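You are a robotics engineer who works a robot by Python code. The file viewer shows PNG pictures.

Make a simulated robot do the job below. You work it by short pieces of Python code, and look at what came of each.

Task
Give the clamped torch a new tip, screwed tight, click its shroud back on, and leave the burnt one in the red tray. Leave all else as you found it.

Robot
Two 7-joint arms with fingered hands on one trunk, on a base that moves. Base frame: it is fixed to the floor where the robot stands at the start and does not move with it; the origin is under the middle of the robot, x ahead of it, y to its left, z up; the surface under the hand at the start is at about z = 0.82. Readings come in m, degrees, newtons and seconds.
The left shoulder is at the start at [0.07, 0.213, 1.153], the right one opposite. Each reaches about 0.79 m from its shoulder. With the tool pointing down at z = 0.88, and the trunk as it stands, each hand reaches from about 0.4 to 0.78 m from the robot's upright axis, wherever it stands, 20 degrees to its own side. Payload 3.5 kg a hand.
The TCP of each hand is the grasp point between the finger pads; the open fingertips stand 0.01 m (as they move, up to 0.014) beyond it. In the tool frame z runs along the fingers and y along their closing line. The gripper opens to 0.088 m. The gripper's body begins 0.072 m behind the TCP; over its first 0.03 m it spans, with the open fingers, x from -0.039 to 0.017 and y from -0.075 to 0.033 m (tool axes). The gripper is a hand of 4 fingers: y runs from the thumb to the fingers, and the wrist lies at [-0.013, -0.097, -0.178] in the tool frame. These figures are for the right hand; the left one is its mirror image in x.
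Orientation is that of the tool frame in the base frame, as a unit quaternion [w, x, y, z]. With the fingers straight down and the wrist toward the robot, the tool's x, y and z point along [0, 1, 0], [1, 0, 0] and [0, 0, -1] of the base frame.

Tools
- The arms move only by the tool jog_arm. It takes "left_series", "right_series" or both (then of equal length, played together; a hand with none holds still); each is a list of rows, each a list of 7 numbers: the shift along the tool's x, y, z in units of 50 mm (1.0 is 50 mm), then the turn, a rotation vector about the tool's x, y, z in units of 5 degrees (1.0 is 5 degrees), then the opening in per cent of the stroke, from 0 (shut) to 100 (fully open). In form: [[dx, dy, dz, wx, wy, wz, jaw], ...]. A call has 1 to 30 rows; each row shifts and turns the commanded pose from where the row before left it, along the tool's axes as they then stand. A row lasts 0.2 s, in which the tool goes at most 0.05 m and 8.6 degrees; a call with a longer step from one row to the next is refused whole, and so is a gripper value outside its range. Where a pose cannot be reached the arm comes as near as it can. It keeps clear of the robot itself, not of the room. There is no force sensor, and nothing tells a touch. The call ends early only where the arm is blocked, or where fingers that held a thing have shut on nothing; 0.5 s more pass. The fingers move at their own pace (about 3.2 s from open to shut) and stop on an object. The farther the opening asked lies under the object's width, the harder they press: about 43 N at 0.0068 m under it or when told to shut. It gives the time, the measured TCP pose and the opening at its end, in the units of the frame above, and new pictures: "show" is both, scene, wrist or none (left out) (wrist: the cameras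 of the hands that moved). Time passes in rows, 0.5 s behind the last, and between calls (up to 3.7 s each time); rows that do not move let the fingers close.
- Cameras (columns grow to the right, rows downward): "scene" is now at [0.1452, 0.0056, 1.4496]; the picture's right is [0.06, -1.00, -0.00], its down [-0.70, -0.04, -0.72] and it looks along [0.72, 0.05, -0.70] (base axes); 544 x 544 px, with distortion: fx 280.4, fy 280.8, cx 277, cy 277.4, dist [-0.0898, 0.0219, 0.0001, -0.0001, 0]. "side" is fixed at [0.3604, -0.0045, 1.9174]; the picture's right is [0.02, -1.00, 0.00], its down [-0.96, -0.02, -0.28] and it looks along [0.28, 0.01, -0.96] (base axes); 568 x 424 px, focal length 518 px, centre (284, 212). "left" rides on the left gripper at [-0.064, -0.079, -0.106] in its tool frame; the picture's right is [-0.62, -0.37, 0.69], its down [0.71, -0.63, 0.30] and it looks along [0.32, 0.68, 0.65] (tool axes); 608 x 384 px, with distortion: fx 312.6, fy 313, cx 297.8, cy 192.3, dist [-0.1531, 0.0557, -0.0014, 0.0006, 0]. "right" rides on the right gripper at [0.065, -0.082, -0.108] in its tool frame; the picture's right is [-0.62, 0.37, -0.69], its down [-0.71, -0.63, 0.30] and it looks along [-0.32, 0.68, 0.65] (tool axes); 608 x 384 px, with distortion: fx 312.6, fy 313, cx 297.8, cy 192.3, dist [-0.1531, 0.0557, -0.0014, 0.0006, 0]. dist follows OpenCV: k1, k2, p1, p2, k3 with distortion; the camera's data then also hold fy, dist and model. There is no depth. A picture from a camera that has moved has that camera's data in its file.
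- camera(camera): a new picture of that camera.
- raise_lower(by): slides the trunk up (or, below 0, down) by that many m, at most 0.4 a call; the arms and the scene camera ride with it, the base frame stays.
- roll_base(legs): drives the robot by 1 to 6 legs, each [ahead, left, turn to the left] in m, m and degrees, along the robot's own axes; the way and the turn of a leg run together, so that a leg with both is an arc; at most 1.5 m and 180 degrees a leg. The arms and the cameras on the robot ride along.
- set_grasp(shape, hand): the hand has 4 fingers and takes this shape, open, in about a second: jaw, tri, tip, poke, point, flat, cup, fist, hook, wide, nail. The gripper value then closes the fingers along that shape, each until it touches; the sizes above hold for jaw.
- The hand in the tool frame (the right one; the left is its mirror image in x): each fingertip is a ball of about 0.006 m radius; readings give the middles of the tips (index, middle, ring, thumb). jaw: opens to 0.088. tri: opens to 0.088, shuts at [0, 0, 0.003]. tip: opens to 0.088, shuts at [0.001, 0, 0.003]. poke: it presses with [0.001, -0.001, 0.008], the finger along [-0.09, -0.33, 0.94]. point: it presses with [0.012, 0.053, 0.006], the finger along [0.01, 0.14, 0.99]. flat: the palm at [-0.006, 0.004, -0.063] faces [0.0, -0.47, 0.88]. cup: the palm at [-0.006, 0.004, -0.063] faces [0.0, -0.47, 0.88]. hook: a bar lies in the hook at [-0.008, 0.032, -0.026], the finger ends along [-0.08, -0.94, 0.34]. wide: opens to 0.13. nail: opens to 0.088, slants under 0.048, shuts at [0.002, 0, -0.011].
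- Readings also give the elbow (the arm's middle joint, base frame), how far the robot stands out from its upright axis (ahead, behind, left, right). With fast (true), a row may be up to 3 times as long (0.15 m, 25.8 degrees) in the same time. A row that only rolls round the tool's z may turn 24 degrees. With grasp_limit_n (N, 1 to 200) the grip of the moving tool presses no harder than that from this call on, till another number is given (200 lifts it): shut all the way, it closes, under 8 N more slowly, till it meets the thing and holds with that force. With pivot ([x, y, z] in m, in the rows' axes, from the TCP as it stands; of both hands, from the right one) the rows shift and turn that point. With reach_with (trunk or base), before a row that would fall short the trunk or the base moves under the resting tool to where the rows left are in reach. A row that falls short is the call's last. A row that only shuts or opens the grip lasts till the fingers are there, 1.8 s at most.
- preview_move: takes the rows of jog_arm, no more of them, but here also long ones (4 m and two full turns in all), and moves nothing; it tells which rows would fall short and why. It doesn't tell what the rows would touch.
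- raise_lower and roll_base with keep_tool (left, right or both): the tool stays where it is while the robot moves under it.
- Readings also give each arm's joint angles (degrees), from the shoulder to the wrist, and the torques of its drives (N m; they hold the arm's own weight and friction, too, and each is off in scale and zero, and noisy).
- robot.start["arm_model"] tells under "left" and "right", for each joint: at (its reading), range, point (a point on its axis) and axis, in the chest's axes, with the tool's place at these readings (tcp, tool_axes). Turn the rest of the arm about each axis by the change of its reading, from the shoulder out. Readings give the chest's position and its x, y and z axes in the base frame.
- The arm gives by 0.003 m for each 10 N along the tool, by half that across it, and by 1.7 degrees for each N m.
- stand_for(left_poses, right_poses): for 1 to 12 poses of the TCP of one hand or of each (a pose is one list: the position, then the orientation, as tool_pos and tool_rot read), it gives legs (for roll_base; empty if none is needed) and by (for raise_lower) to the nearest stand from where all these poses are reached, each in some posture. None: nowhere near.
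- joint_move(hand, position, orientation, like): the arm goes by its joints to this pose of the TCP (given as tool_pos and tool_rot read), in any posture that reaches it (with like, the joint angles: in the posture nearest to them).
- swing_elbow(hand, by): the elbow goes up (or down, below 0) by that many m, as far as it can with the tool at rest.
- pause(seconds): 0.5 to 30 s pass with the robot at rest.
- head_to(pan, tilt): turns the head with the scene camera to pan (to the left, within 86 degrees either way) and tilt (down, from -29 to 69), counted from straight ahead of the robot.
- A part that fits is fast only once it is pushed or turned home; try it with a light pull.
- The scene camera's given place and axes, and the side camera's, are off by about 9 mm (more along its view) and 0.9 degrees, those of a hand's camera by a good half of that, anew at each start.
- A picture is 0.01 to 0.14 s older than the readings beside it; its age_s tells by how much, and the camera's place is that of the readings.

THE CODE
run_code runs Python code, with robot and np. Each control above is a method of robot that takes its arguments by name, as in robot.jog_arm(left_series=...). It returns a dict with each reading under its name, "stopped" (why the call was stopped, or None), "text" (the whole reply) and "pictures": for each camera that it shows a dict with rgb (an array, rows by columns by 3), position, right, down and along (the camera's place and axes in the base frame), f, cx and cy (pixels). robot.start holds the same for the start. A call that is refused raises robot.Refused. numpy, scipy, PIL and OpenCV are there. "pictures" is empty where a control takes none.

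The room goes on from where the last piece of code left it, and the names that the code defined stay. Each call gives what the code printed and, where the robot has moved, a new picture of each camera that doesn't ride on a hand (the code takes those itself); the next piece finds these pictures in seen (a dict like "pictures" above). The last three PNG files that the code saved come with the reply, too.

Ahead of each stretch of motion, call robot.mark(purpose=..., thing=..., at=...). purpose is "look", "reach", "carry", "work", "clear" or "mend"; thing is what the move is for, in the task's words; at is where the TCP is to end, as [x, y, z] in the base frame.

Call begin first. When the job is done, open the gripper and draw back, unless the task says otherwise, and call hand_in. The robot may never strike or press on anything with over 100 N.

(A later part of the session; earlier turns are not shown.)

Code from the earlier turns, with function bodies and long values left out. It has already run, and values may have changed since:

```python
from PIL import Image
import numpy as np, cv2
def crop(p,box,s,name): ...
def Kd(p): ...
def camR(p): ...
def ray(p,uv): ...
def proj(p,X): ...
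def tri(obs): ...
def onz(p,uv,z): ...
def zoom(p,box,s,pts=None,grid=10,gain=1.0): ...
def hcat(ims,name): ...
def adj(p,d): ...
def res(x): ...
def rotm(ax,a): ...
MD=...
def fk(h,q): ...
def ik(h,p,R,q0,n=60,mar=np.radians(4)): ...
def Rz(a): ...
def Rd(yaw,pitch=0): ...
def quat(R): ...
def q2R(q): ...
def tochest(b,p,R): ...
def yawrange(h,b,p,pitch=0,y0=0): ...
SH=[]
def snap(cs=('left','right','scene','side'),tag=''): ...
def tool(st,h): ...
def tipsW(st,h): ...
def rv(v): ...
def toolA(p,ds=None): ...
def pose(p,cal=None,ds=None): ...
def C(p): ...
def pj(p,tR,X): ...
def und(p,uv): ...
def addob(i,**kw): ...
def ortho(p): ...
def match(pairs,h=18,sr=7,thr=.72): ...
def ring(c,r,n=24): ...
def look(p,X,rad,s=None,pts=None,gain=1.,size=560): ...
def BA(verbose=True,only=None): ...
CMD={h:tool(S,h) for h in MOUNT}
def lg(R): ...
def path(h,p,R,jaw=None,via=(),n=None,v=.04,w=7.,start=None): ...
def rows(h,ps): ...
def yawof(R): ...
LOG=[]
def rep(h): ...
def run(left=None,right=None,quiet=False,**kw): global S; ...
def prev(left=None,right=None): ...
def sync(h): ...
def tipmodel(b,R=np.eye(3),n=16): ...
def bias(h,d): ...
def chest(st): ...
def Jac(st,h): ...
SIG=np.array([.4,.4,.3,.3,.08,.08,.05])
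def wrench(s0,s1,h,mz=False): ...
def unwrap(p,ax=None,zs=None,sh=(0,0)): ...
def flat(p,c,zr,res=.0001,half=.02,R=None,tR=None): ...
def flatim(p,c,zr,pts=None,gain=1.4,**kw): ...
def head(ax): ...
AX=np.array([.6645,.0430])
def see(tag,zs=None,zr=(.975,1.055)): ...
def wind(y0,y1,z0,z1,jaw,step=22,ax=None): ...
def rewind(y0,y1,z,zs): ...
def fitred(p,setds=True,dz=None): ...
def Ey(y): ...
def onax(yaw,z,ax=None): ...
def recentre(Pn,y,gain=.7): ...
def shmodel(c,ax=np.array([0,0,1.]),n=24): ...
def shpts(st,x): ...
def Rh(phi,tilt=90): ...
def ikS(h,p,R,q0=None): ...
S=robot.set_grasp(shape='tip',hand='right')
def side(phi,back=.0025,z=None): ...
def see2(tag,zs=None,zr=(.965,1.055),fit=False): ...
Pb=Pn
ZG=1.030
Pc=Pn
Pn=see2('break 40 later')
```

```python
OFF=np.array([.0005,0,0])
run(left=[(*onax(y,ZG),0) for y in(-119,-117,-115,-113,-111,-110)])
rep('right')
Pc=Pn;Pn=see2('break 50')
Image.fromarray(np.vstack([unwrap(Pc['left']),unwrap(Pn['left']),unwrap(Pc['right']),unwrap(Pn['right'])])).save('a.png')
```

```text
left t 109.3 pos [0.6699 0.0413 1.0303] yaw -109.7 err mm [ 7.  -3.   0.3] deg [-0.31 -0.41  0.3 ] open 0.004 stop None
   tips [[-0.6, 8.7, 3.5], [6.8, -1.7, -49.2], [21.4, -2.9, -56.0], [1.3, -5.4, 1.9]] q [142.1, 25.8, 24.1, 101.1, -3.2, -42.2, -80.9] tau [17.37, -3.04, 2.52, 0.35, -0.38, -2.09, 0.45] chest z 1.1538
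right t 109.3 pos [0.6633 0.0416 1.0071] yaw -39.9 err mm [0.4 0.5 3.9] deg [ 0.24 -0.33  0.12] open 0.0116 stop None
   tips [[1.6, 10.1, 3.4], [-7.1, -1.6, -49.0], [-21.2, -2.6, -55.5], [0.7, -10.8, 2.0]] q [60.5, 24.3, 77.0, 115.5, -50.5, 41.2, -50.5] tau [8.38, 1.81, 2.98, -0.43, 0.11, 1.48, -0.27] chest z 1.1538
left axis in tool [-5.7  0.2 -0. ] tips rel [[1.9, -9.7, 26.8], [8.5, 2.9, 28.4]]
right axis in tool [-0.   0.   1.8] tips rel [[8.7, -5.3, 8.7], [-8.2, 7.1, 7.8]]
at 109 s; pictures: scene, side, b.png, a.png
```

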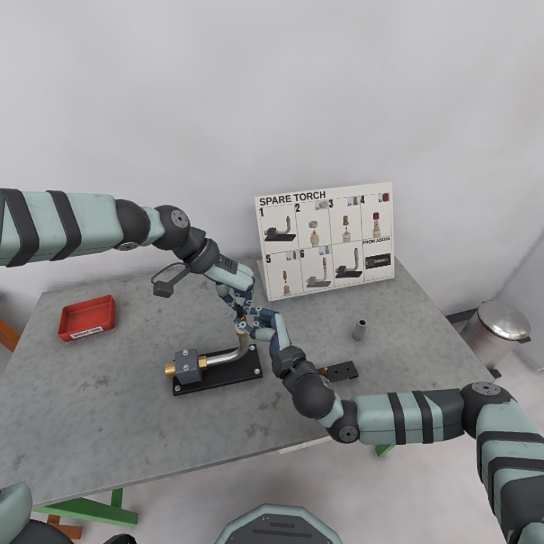

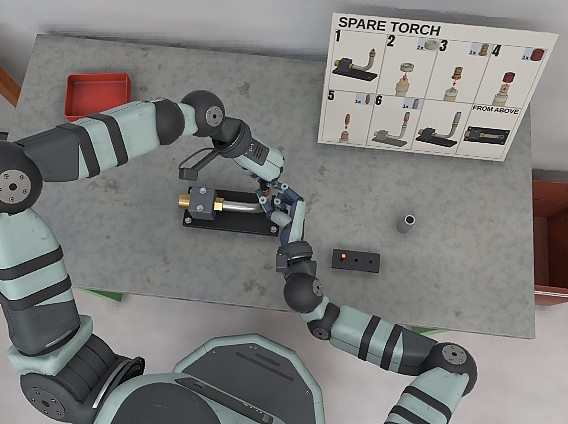

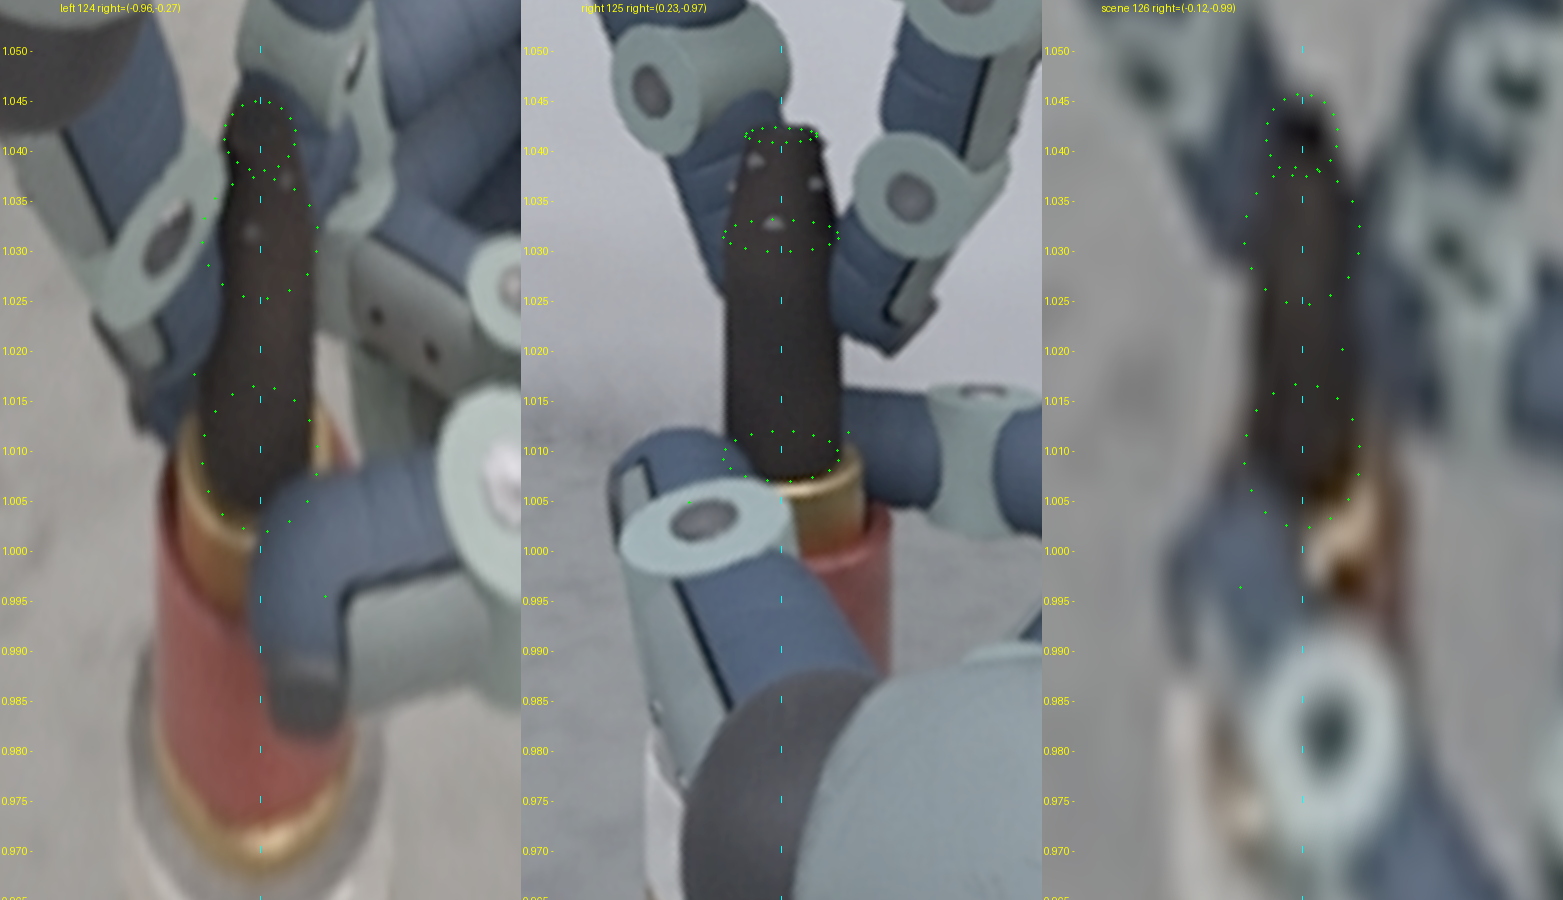

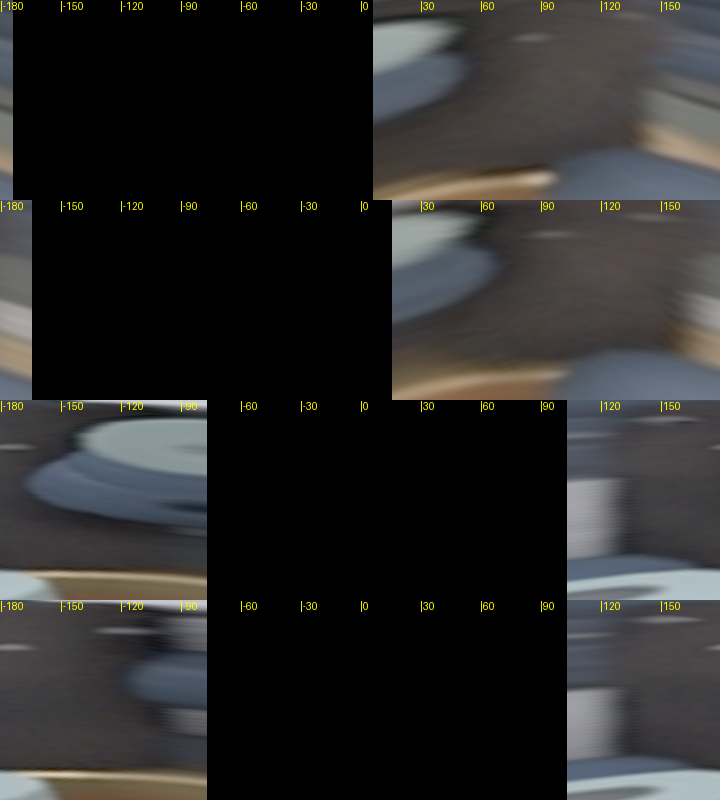

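```python
robot.mark(purpose='mend',thing='burnt tip',at=[*map(float,AX),1.029])
OFF=np.array([0.,0,0]);ZG=1.029
run(left=[(*CMD['left'],22)]+[(*onax(y,ZG),j) for y,j in((-115,22),(-125,22),(-135,20),(-140,19))])
rep('right')
Pn=see2('regrip')
```

```text
left t 111.7 pos [0.6628 0.0445 1.03  ] yaw -140.2 err mm [-0.6  0.6  1. ] deg [-0.05 -0.1  -0.16] open 0.0139 stop None
   tips [[-1.3, 9.4, 1.3], [6.6, -2.8, -43.2], [21.2, -5.7, -50.8], [-1.3, -9.6, 2.1]] q [135.0, 19.2, 23.4, 87.4, -12.4, -65.5, -98.2] tau [20.64, -1.59, 2.89, -3.69, -0.36, -0.19, -0.02] chest z 1.1547
right t 111.7 pos [0.6631 0.0416 1.0072] yaw -40.0 err mm [0.2 0.5 4. ] deg [ 0.1  -0.22  0.05] open 0.0116 stop None
   tips [[1.2, 11.7, 3.5], [-7.1, -1.6, -49.0], [-21.2, -2.6, -55.5], [0.7, -10.8, 2.0]] q [60.5, 24.3, 77.0, 115.1, -50.2, 41.2, -50.1] tau [8.44, 1.14, 2.63, 1.06, 0.44, 0.89, -0.18] chest z 1.1547
left axis in tool [ 2.2 -0.3  0. ] tips rel [[-9.7, -3.5, 28.7], [4.8, 8.6, 27.9]]
right axis in tool [-0.   0.2  2. ] tips rel [[9.8, -6.2, 8.4], [-8.4, 7.1, 7.9]]
at 112 s; pictures: scene, side, b.png
```

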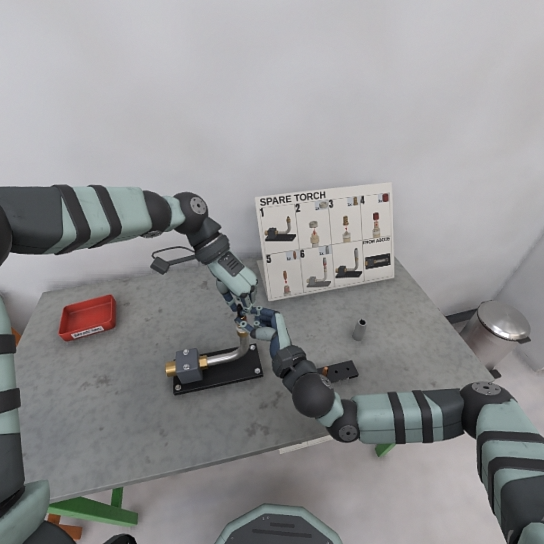

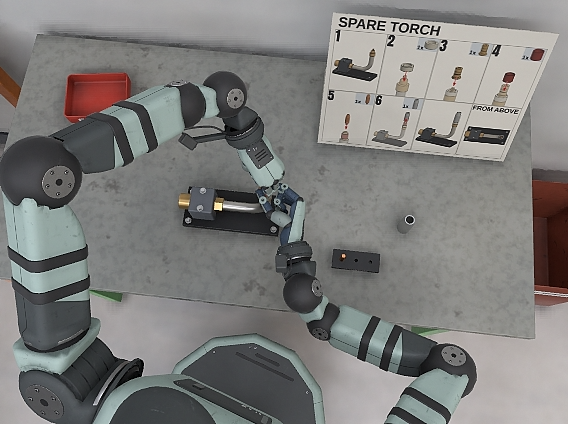

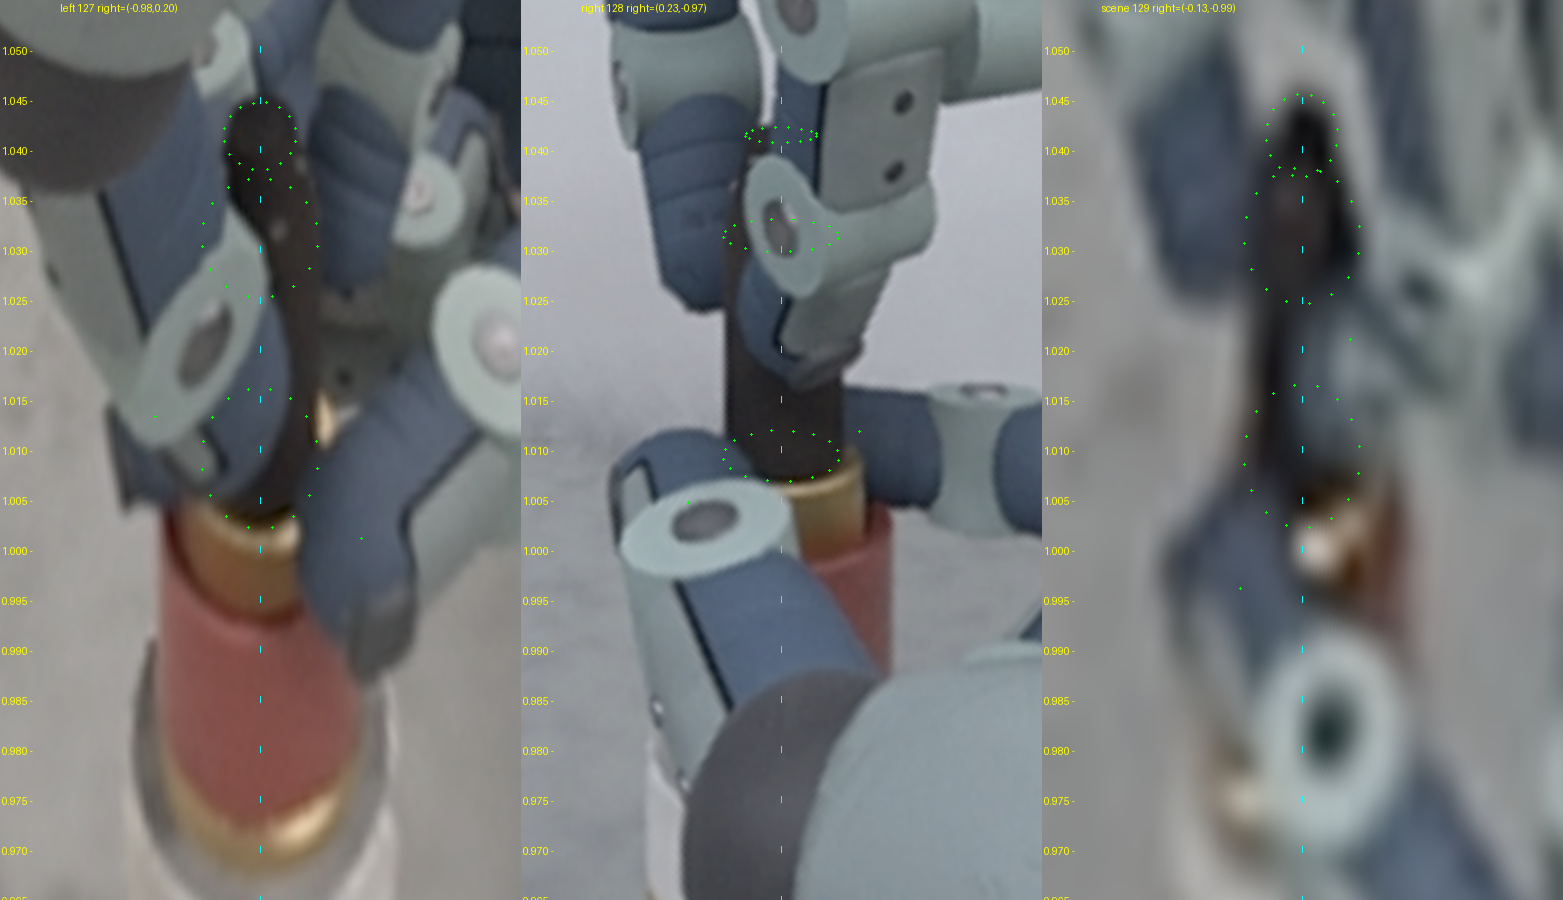

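```python
OFF=np.array([-.0018,0,0])
run(left=[(*onax(-140,ZG),24),(*onax(-140,ZG),24)])
Pn=see2('regrip centred')
```

```text
left t 113.4 pos [0.6648 0.0423 1.0295] yaw -139.9 err mm [ 0.2 -0.2  0.5] deg [0.  0.  0.1] open 0.0176 stop None
   tips [[-0.3, 16.3, 3.7], [7.0, -2.8, -40.4], [20.9, -6.1, -47.5], [-0.4, -16.5, 3.2]] q [134.4, 19.0, 23.7, 86.6, -12.4, -65.6, -98.0] tau [20.34, -2.33, 2.75, -3.61, -0.4, -0.3, -0.07] chest z 1.1547
left axis in tool [-0.7 -0.2  0. ] tips rel [[-12.4, -11.0, 25.8], [12.7, 10.2, 26.3]]
right axis in tool [-0.   0.2  2. ] tips rel [[8.0, -5.5, 8.8], [-8.4, 7.1, 7.8]]
at 113 s; pictures: scene, side, b.png
```

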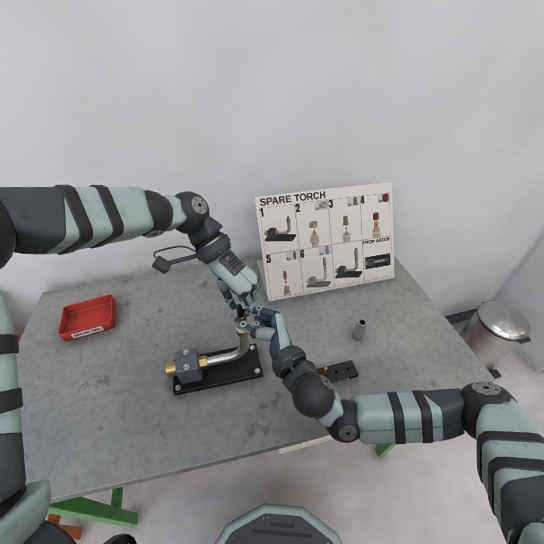

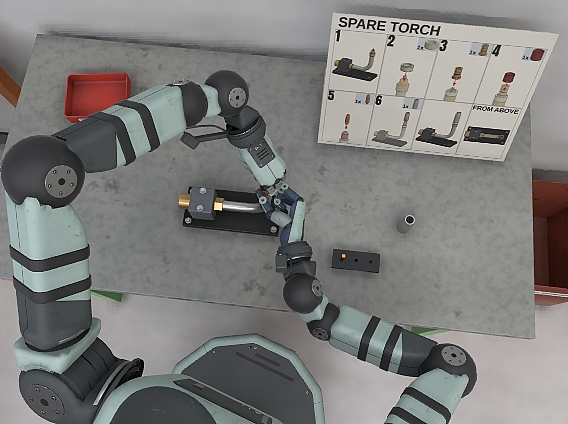

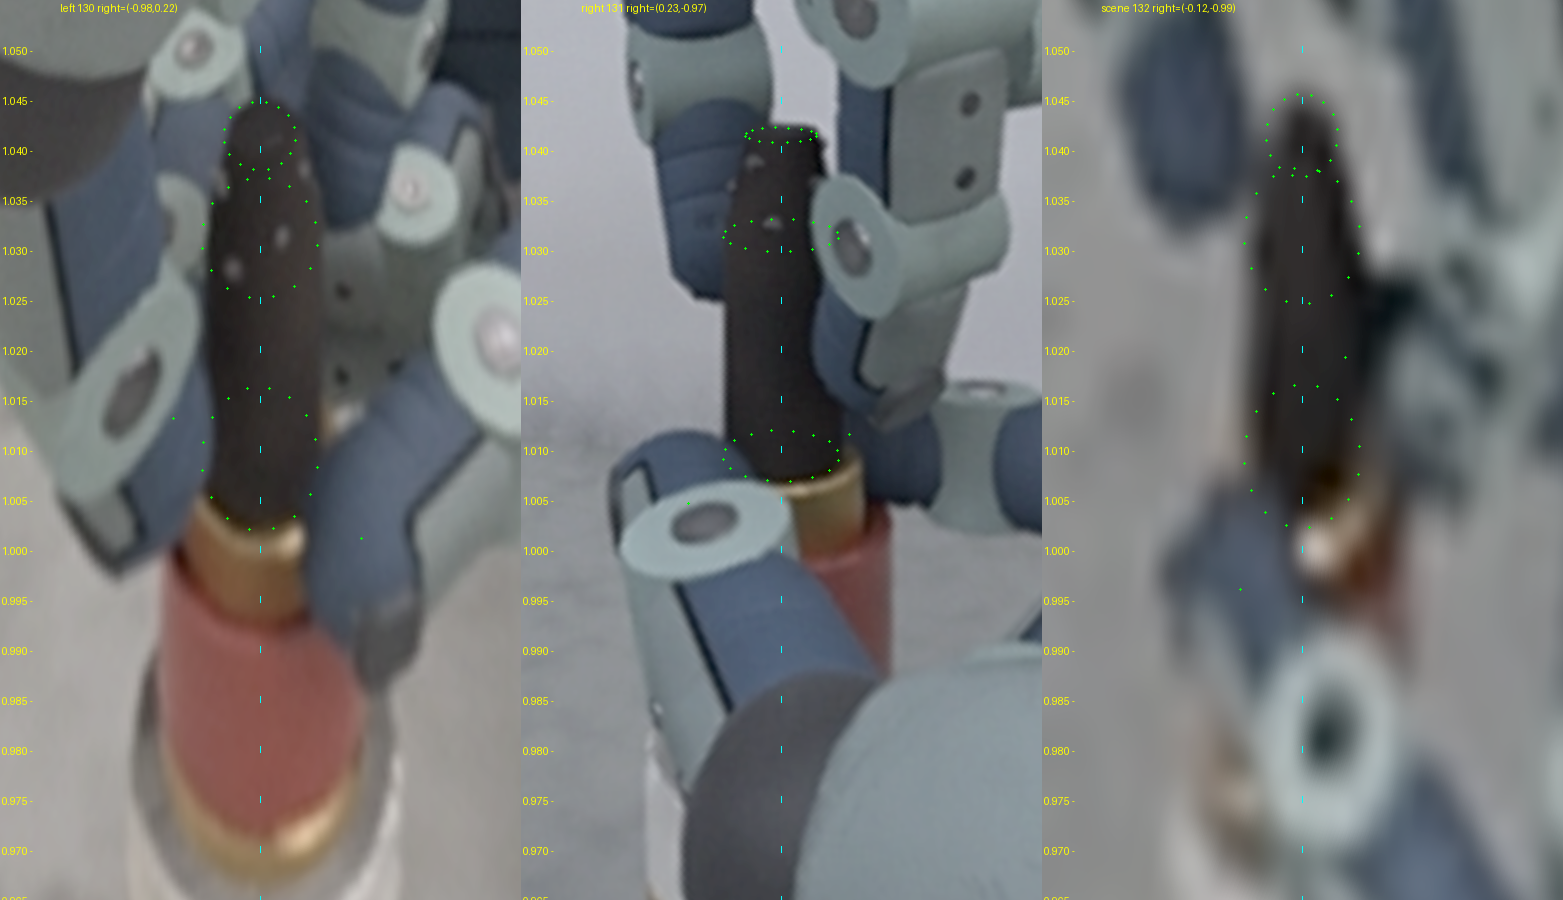

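```python
robot.mark(purpose='work',thing='burnt tip',at=[*map(float,AX),ZG])
def ox(y,x,z=None):
    global OFF
    OFF=np.array([x,0,0]);return onax(y,z or ZG)
run(left=[(*ox(-140,-.001),18),(*ox(-140,-.001),0)]+[(*ox(y,x),0) for y,x in((-137,-.0005),(-133,0),(-129,.0003),(-125,.0005))],grasp_limit_n=42)
rep('right')
Pn=see2('hard 15')
```

```text
left t 115.7 pos [0.666  0.0445 1.0283] yaw -125.2 err mm [ 3.   0.2 -0.7] deg [-0.11  0.03 -0.17] open 0.0069 stop None
   tips [[-1.0, 11.0, 3.1], [7.0, -2.7, -48.8], [20.1, -4.9, -54.6], [4.5, -5.0, 1.3]] q [138.3, 22.7, 23.2, 94.2, -8.6, -54.4, -89.8] tau [20.47, -2.91, 4.73, -3.48, -1.21, -0.29, 0.05] chest z 1.1536
right t 115.7 pos [0.6634 0.0417 1.007 ] yaw -40.2 err mm [0.5 0.6 3.8] deg [ 0.25 -0.15 -0.17] open 0.0117 stop None
   tips [[1.7, 9.8, 2.9], [-7.1, -1.6, -49.0], [-21.2, -2.6, -55.5], [0.7, -10.8, 2.0]] q [60.5, 24.4, 77.0, 115.3, -50.4, 41.3, -50.2] tau [7.61, -0.33, 2.02, 0.95, 0.56, 0.9, -0.3] chest z 1.1536
left axis in tool [-0.4  2.1  0. ] tips rel [[-5.7, -6.9, 25.2], [8.1, 3.0, 27.0]]
right axis in tool [-0.   0.   1.7] tips rel [[8.3, -5.4, 8.7], [-8.1, 7.2, 7.7]]
at 116 s; pictures: scene, side, b.png
```

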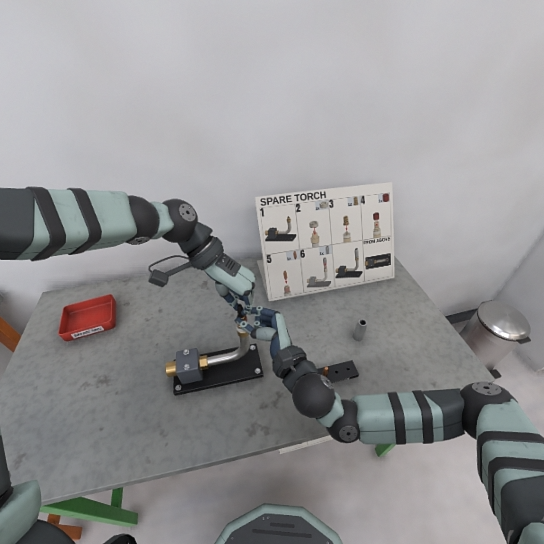

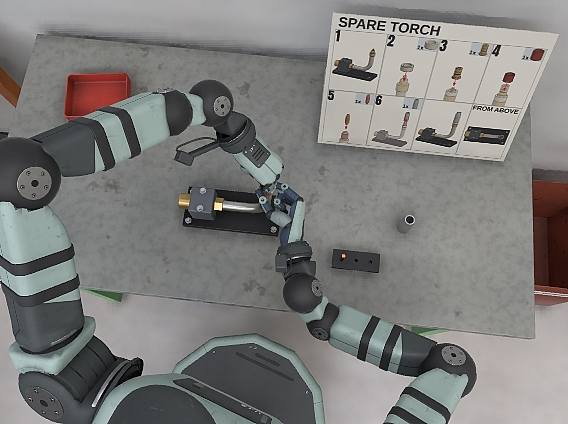

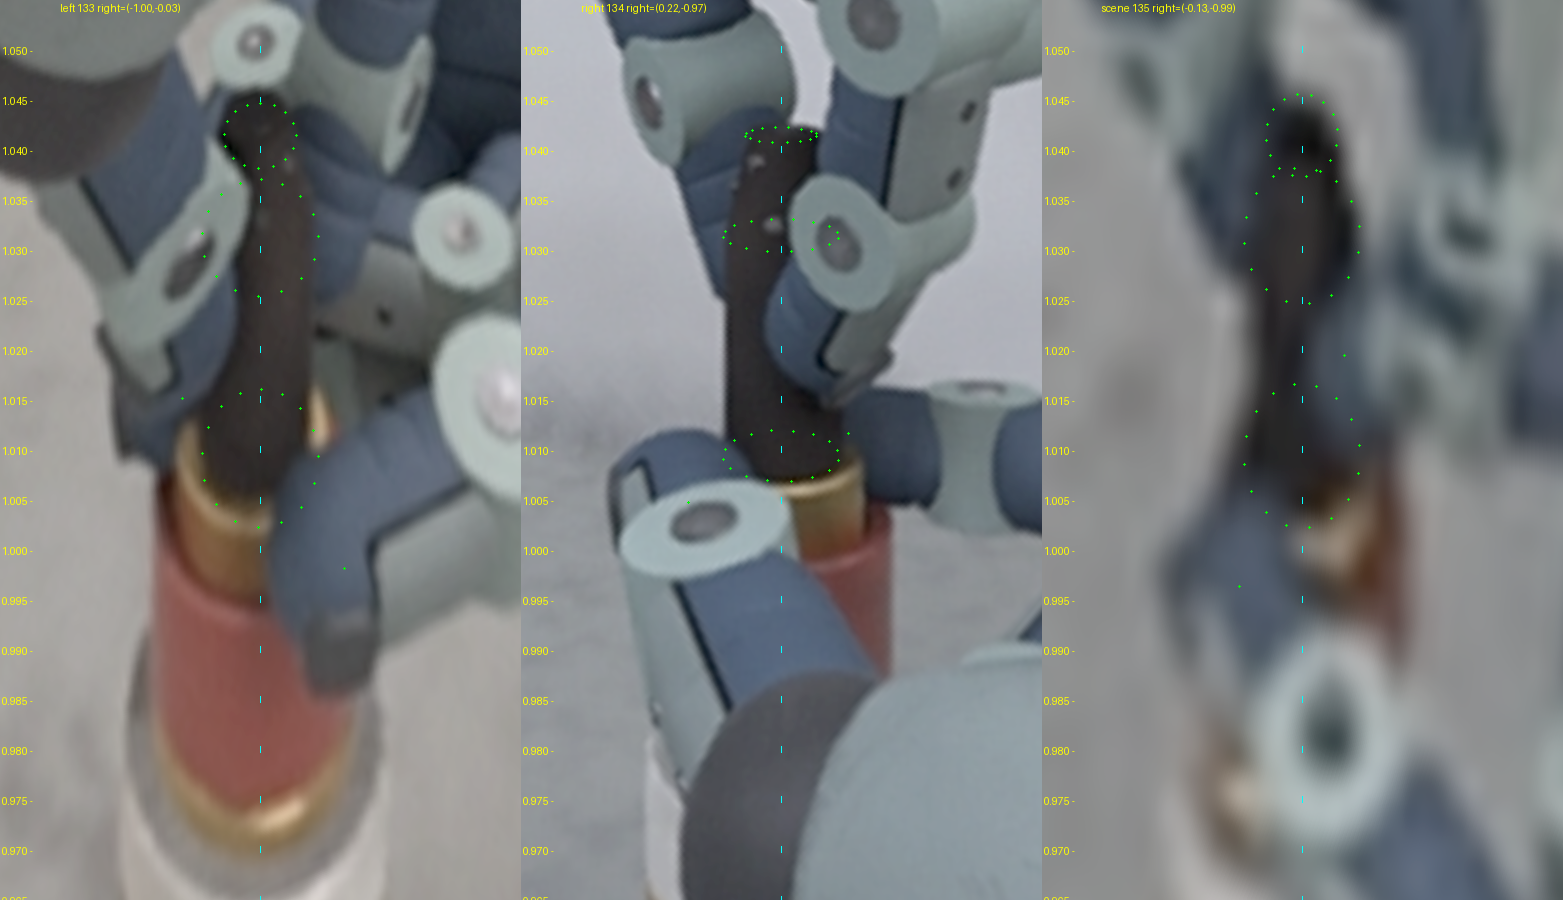

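```python
run(left=[(*ox(y,x),0) for y,x in((-125,.001),(-124.5,.0015),(-124,.002),(-123.5,.002),(-123,.002))])
rep('right')
Pn=see2('hard 17')
```

```text
left t 116.9 pos [0.6658 0.0446 1.0284] yaw -123.1 err mm [ 4.1 -0.5 -0.6] deg [ 0.   0.  -0.1] open 0.0068 stop None
   tips [[-1.0, 11.0, 3.1], [7.0, -2.7, -48.8], [20.3, -3.4, -55.0], [4.5, -5.0, 1.3]] q [139.1, 23.1, 23.1, 95.4, -7.9, -52.8, -88.6] tau [20.86, -2.89, 4.08, -2.66, -1.06, -0.61, 0.22] chest z 1.1531
right t 116.9 pos [0.6633 0.0416 1.007 ] yaw -39.8 err mm [0.4 0.5 3.8] deg [ 0.32 -0.3   0.2 ] open 0.0117 stop None
   tips [[1.7, 9.8, 2.9], [-7.1, -1.6, -49.0], [-21.2, -2.6, -55.5], [0.7, -10.8, 2.0]] q [60.4, 24.3, 77.0, 115.4, -50.5, 41.3, -50.4] tau [7.97, 0.64, 2.84, 0.48, 0.51, 1.07, -0.27] chest z 1.1531
left axis in tool [-0.2  2.1  0. ] tips rel [[-5.5, -7.1, 25.3], [7.8, 3.3, 27.1]]
right axis in tool [-0.   0.   1.8] tips rel [[8.2, -5.5, 8.7], [-8.2, 7.0, 7.7]]
at 117 s; pictures: scene, side, b.png
```

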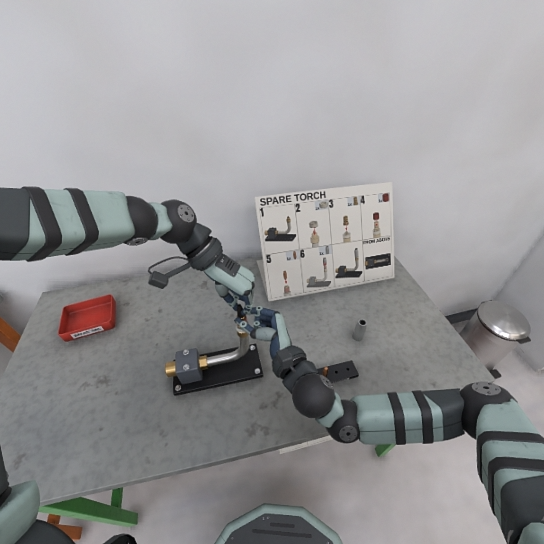

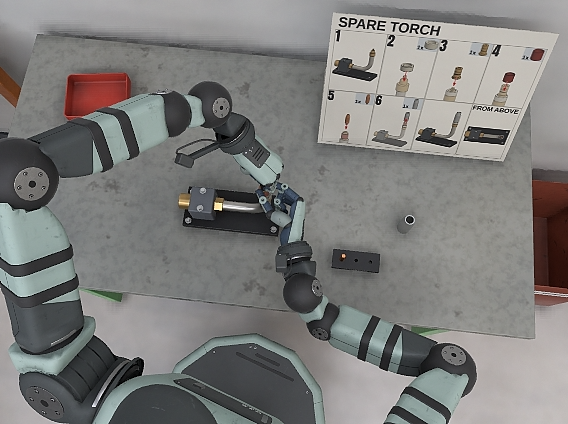

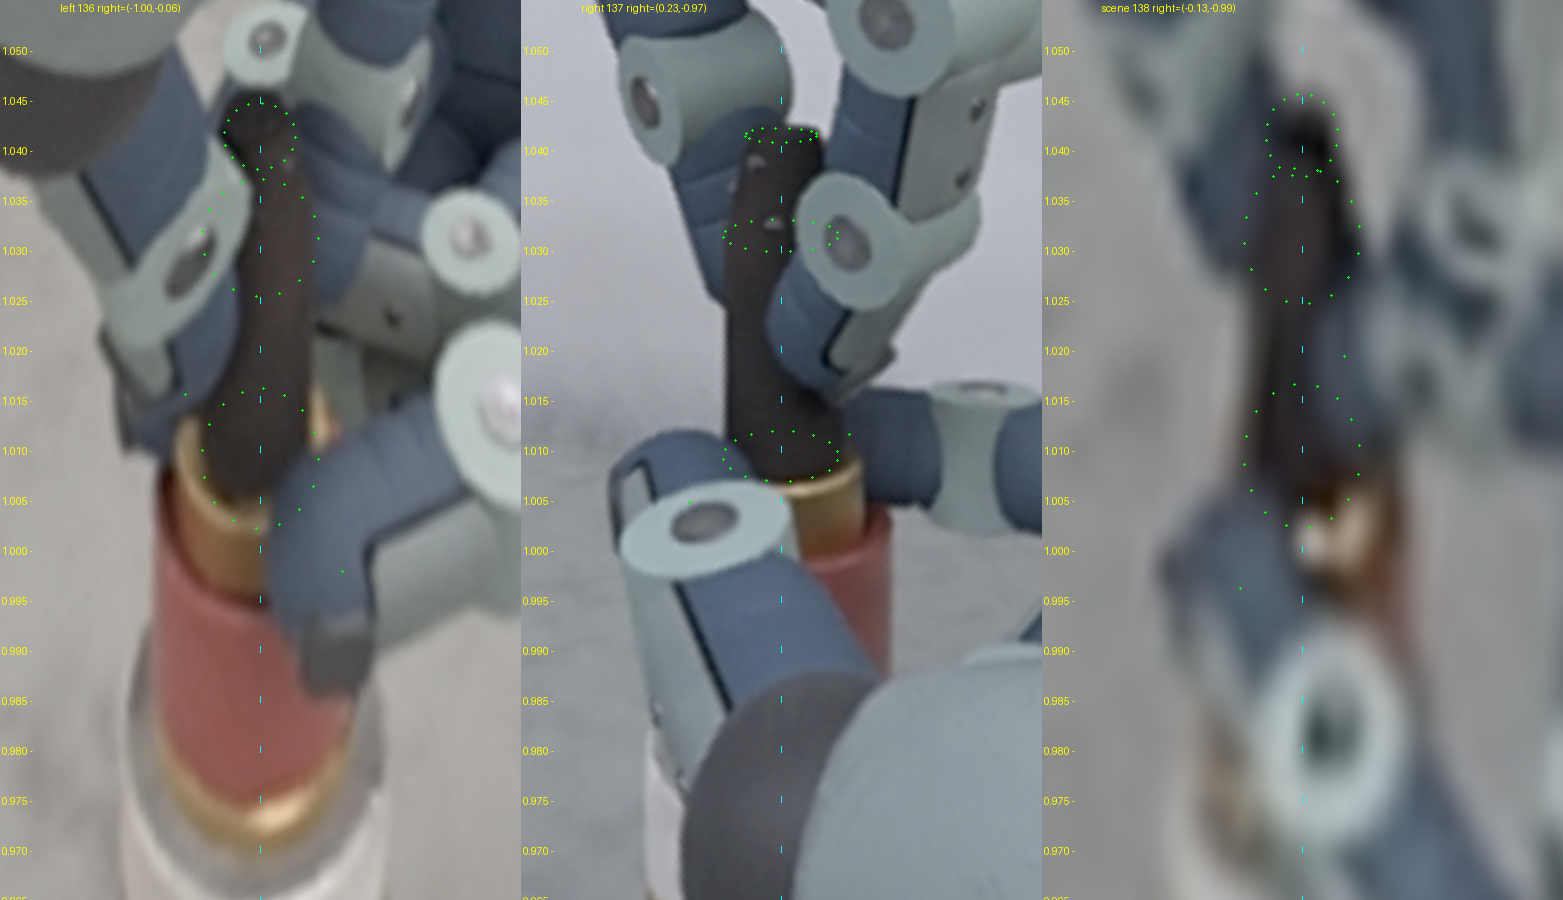

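```python
run(left=[(*ox(y,.002),0) for y in(-120,-116,-112,-109)])
rep('right')
Pn=see2('hard 31')
```

```text
left t 118.2 pos [0.664  0.0453 1.0268] yaw -109.1 err mm [ 2.6  0.5 -2.2] deg [ 0.02  0.11 -0.11] open 0.007 stop None
   tips [[-0.2, 10.6, 2.9], [7.0, -2.7, -48.8], [20.3, -3.4, -55.0], [4.5, -5.0, 1.3]] q [142.3, 26.2, 24.1, 102.2, -2.5, -41.7, -80.5] tau [19.9, -3.23, 4.13, -2.98, -1.18, -0.2, 0.15] chest z 1.1537
right t 118.2 pos [0.6632 0.0419 1.007 ] yaw -39.9 err mm [0.3 0.8 3.8] deg [ 0.18 -0.19  0.12] open 0.0117 stop None
   tips [[0.8, 11.1, 3.4], [-7.1, -1.6, -49.0], [-21.2, -2.6, -55.5], [1.1, -9.8, 1.8]] q [60.5, 24.5, 77.0, 115.4, -50.2, 41.3, -50.1] tau [8.87, 0.78, 2.34, 1.16, 0.67, 0.94, -0.33] chest z 1.1537
left axis in tool [ 1.2  2.  -0. ] tips rel [[-4.2, -7.6, 23.9], [5.4, 5.6, 25.5]]
right axis in tool [-0.   0.3  1.7] tips rel [[9.4, -5.6, 7.8], [-7.7, 6.6, 8.1]]
at 118 s; pictures: scene, side, b.png
```

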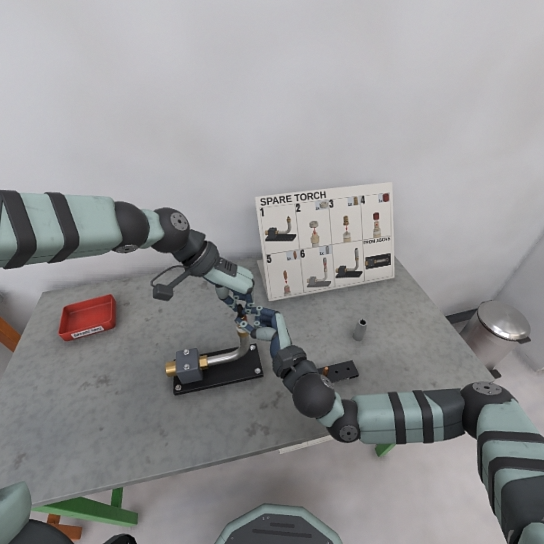

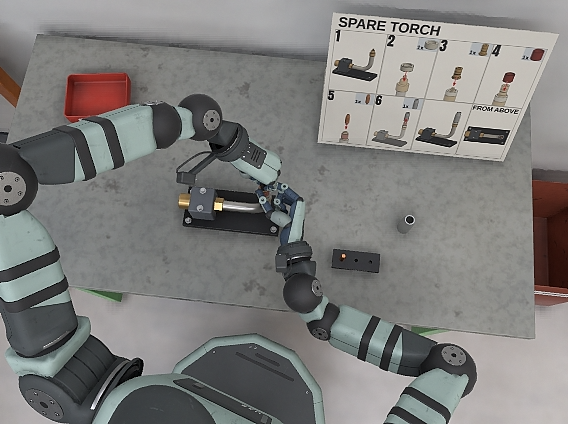

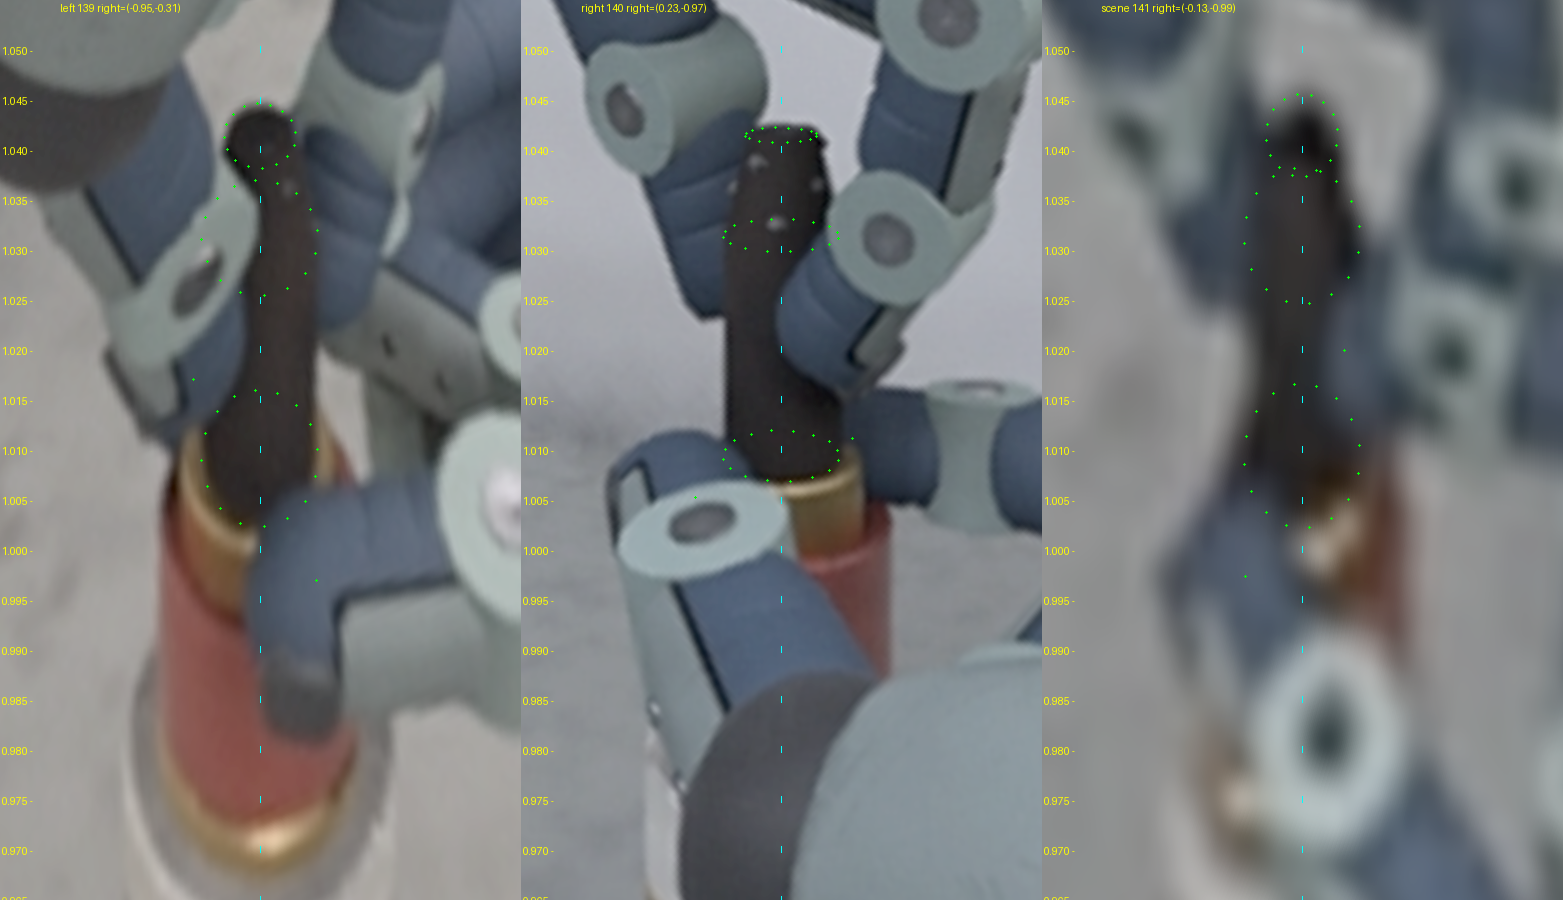

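```python
def greg(st,h):
    m=MD[h];q=np.radians(st[h+'_joint angles']);R=np.eye(3);t=np.zeros(3);pts=[];axs=[];Rs=[]
    for i in range(7):
        pts.append(R@m['pt'][i]+t);axs.append(R@m['ax'][i]);Ri=rotm(m['ax'][i],q[i]-m['at'][i]);t=t+R@(m['pt'][i]-Ri@m['pt'][i]);R=R@Ri;Rs.append(R)
    Y=np.zeros((7,28+7));g=np.array([0,0,9.81])
    for k in range(7):
        for i in range(k+1):
            Y[i,4*k]=axs[i]@np.cross(pts[k]-pts[i],g)
            for a in range(3):Y[i,4*k+1+a]=axs[i]@np.cross(Rs[k][:,a],g)
    Y[:,28:]=np.eye(7);return Y
sts=[robot.start,SH[4]['st']]+[l[2] for l in LOG]
sts=list({s['t']:s for s in sts}.values())
free=[s for s in sts if s['left_fingertips'][0][1]-s['left_fingertips'][3][1]>.0225];print(len(free))
pr=np.r_[np.tile([2,.1,.1,.1],7),SIG]
A=np.vstack([greg(s,'left')/SIG[:,None] for s in free]+[np.diag(1/pr)]);b=np.concatenate([np.array(s['left_joint torques'])/SIG for s in free]+[np.zeros(35)])
TH={'left':np.linalg.lstsq(A,b,rcond=None)[0]}
r=np.array([s['left_joint torques']-greg(s,'left')@TH['left'] for s in free]);print(r.std(0).round(2));SGL=r.std(0)*1.15
def load(st,h='left'):
    J,_=Jac(st,h);d=np.array(st[h+'_joint torques'])-greg(st,h)@TH[h]
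    A=J[[0,1,2,5]].T/SGL[:,None];f=np.linalg.lstsq(A,d/SGL,rcond=None)[0];t,R=tool(st,h)
    f[3]-=np.cross(np.r_[AX-t[:2],0],f[:3])[2]
    return f.round(2),(R.T@f[:3]).round(1),np.sqrt(np.diag(np.linalg.inv(A.T@A))).round(2)
for s in sts:
    if not any(s is f for f in free):print(s['t'],round(yawof(tool(s,'left')[1])),*load(s),(np.array(s['left_fingertips'])[[0,3],:2]*1e3).round(1).tolist())
hcat([flatim(SH[i],AX,(1.0,1.05),None,half=.01,res=.00005) for i in(119,131,137,140)],'a.png')
```

```text
28
[0.52 0.58 0.32 0.23 0.05 0.04 0.04]
25.5 -150 [ 2.88 -5.35  0.88 -0.15] [ 6.1  0.2 -0.9] [0.51 0.29 0.83 0.05] [[-3.6, 0.9], [0.9, -6.0]]
26.8 -111 [10.53  1.01  2.44 -0.21] [ 9.5 -4.7 -2.5] [0.33 0.49 0.89 0.05] [[-4.0, 1.7], [1.0, -2.5]]
32.1 -130 [-3.8  -0.34 -0.45  0.14] [-2.7  2.7  0.4] [0.42 0.38 0.82 0.05] [[-3.9, 8.3], [3.8, -9.5]]
33.6 -115 [-3.56 -0.54 -2.6   0.04] [-3.   2.   2.6] [0.34 0.46 0.86 0.05] [[-1.1, 9.1], [-2.9, -9.2]]
36.5 25 [ 0.73 -1.87 -0.67  0.13] [-2.  -0.1  0.7] [0.63 0.31 1.04 0.05] [[-1.3, 10.2], [-1.5, -8.8]]
44.1 25 [-1.23 -1.61  6.99  0.03] [-0.9 -1.8 -7. ] [0.63 0.3  1.04 0.05] [[-3.0, 9.5], [-0.2, -8.7]]
52.1 25 [-0.14 -4.23  2.83  0.12] [-3.8 -1.9 -2.8] [0.63 0.31 1.04 0.05] [[-1.9, 7.5], [-0.8, -11.0]]
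59.8 25 [ 0.36 -3.21  5.25  0.19] [-3.  -1.  -5.3] [0.63 0.31 1.04 0.05] [[-1.3, 8.8], [-0.4, -9.8]]
62.9 -160 [-1.62  2.    2.69  0.02] [-2.4  0.8 -2.7] [0.56 0.32 0.74 0.05] [[-1.4, 9.2], [-2.0, -10.1]]
71.6 -160 [-0.18  1.56  1.82 -0.05] [-1.5 -0.4 -1.8] [0.56 0.32 0.74 0.05] [[-0.4, 9.0], [-0.5, -8.9]]
79.3 -160 [ 2.32  0.41  2.28 -0.07] [ 0.4 -2.3 -2.3] [0.56 0.33 0.74 0.05] [[-1.0, 8.9], [-2.4, -9.6]]
87.1 -160 [-0.31  3.3   3.03  0.04] [-3.2 -0.8 -3. ] [0.56 0.33 0.74 0.05] [[-3.9, 9.2], [-2.0, -10.5]]
107.5 -120 [1.28 3.52 2.05 0.05] [-0.7 -3.7 -2.1] [0.36 0.46 0.78 0.05] [[-0.9, 7.9], [5.0, -7.6]]
109.3 -110 [-9.24  4.54 -0.24  0.26] [-10.2  -1.2   0.1] [0.31 0.52 0.83 0.05] [[-0.6, 8.7], [1.3, -5.4]]
111.7 -140 [ 0.35 -0.09 -0.11  0.06] [ 0.3 -0.2  0.1] [0.45 0.38 0.73 0.05] [[-1.3, 9.4], [-1.3, -9.6]]
115.7 -125 [-2.12 -2.32  2.77  0.04] [-0.4  3.1 -2.8] [0.38 0.44 0.77 0.05] [[-1.0, 11.0], [4.5, -5.0]]
116.9 -123 [-3.63 -0.91  2.78  0.19] [-2.5  2.7 -2.8] [0.37 0.45 0.77 0.05] [[-1.0, 11.0], [4.5, -5.0]]
118.2 -109 [-2.02 -2.2   1.57  0.17] [-1.2  2.7 -1.6] [0.31 0.52 0.84 0.05] [[-0.2, 10.6], [4.5, -5.0]]
at 118 s; pictures: a.png
```

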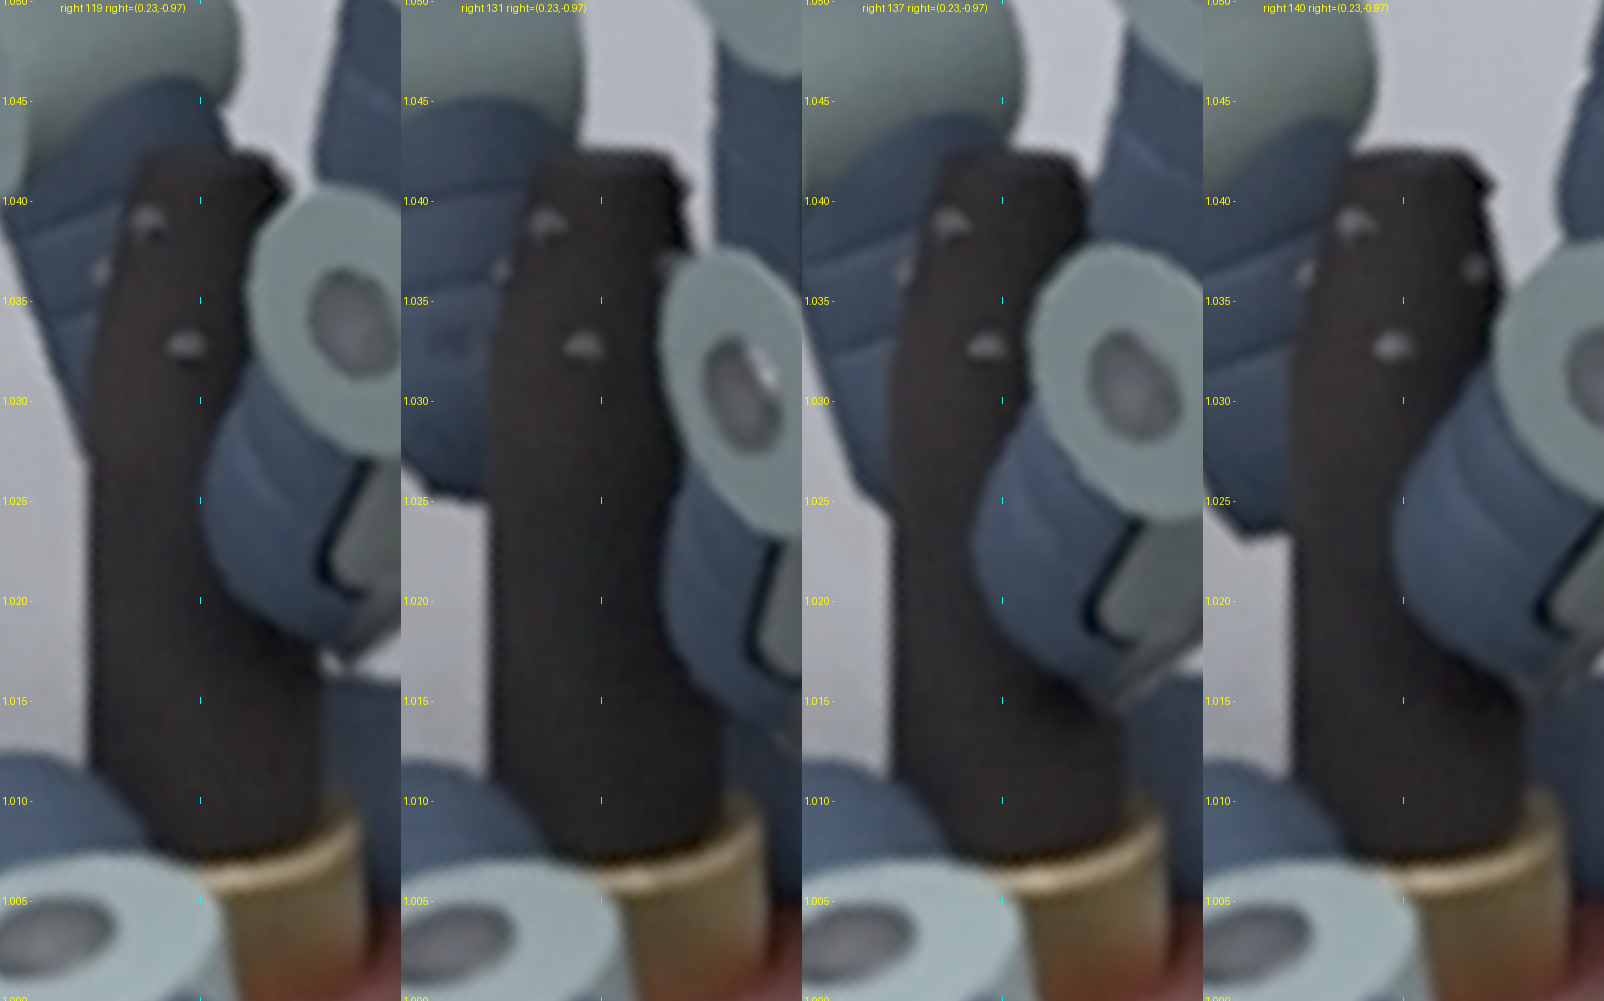

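```python
run(left=[(*ox(y,.002),0) for y in(-106,-102,-98,-94,-90)],grasp_limit_n=200)
rep('right');print(load(S))
Pn=see2('hard 50')
hcat([flatim(SH[i],AX,(1.0,1.05),None,half=.01,res=.00005) for i in(131,140,Pn['right']['id'])],'a.png')
```

```text
left t 119.5 pos [0.6622 0.0453 1.0274] yaw -90.1 err mm [ 0.9  1.  -1.6] deg [-0.    0.11 -0.11] open 0.0068 stop None
   tips [[-0.7, 11.0, 1.7], [7.0, -2.7, -48.8], [20.3, -3.4, -55.0], [8.2, -4.2, -0.6]] q [146.8, 27.9, 24.3, 110.8, 2.8, -26.5, -66.5] tau [19.46, -3.01, 3.78, -3.57, -1.08, -0.05, 0.09] chest z 1.1537
right t 119.5 pos [0.6631 0.0418 1.007 ] yaw -39.9 err mm [0.2 0.7 3.8] deg [ 0.18 -0.19  0.12] open 0.0117 stop None
   tips [[0.8, 11.1, 3.4], [-7.1, -1.6, -49.0], [-21.2, -2.6, -55.5], [1.1, -9.8, 1.8]] q [60.5, 24.4, 77.1, 115.3, -50.1, 41.3, -50.0] tau [7.96, 0.0, 2.09, 1.1, 0.6, 0.82, -0.26] chest z 1.1537
(array([-0.88, -0.64,  2.75,  0.12]), array([-0.9,  0.6, -2.8]), array([0.25, 0.64, 0.99, 0.05]))
left axis in tool [ 2.3  2.3 -0. ] tips rel [[-3.0, -8.7, 25.7], [5.9, 6.5, 28.0]]
right axis in tool [-0.   0.3  1.8] tips rel [[9.3, -5.7, 7.8], [-7.8, 6.5, 8.1]]
at 119 s; pictures: scene, side, b.png, a.png
```

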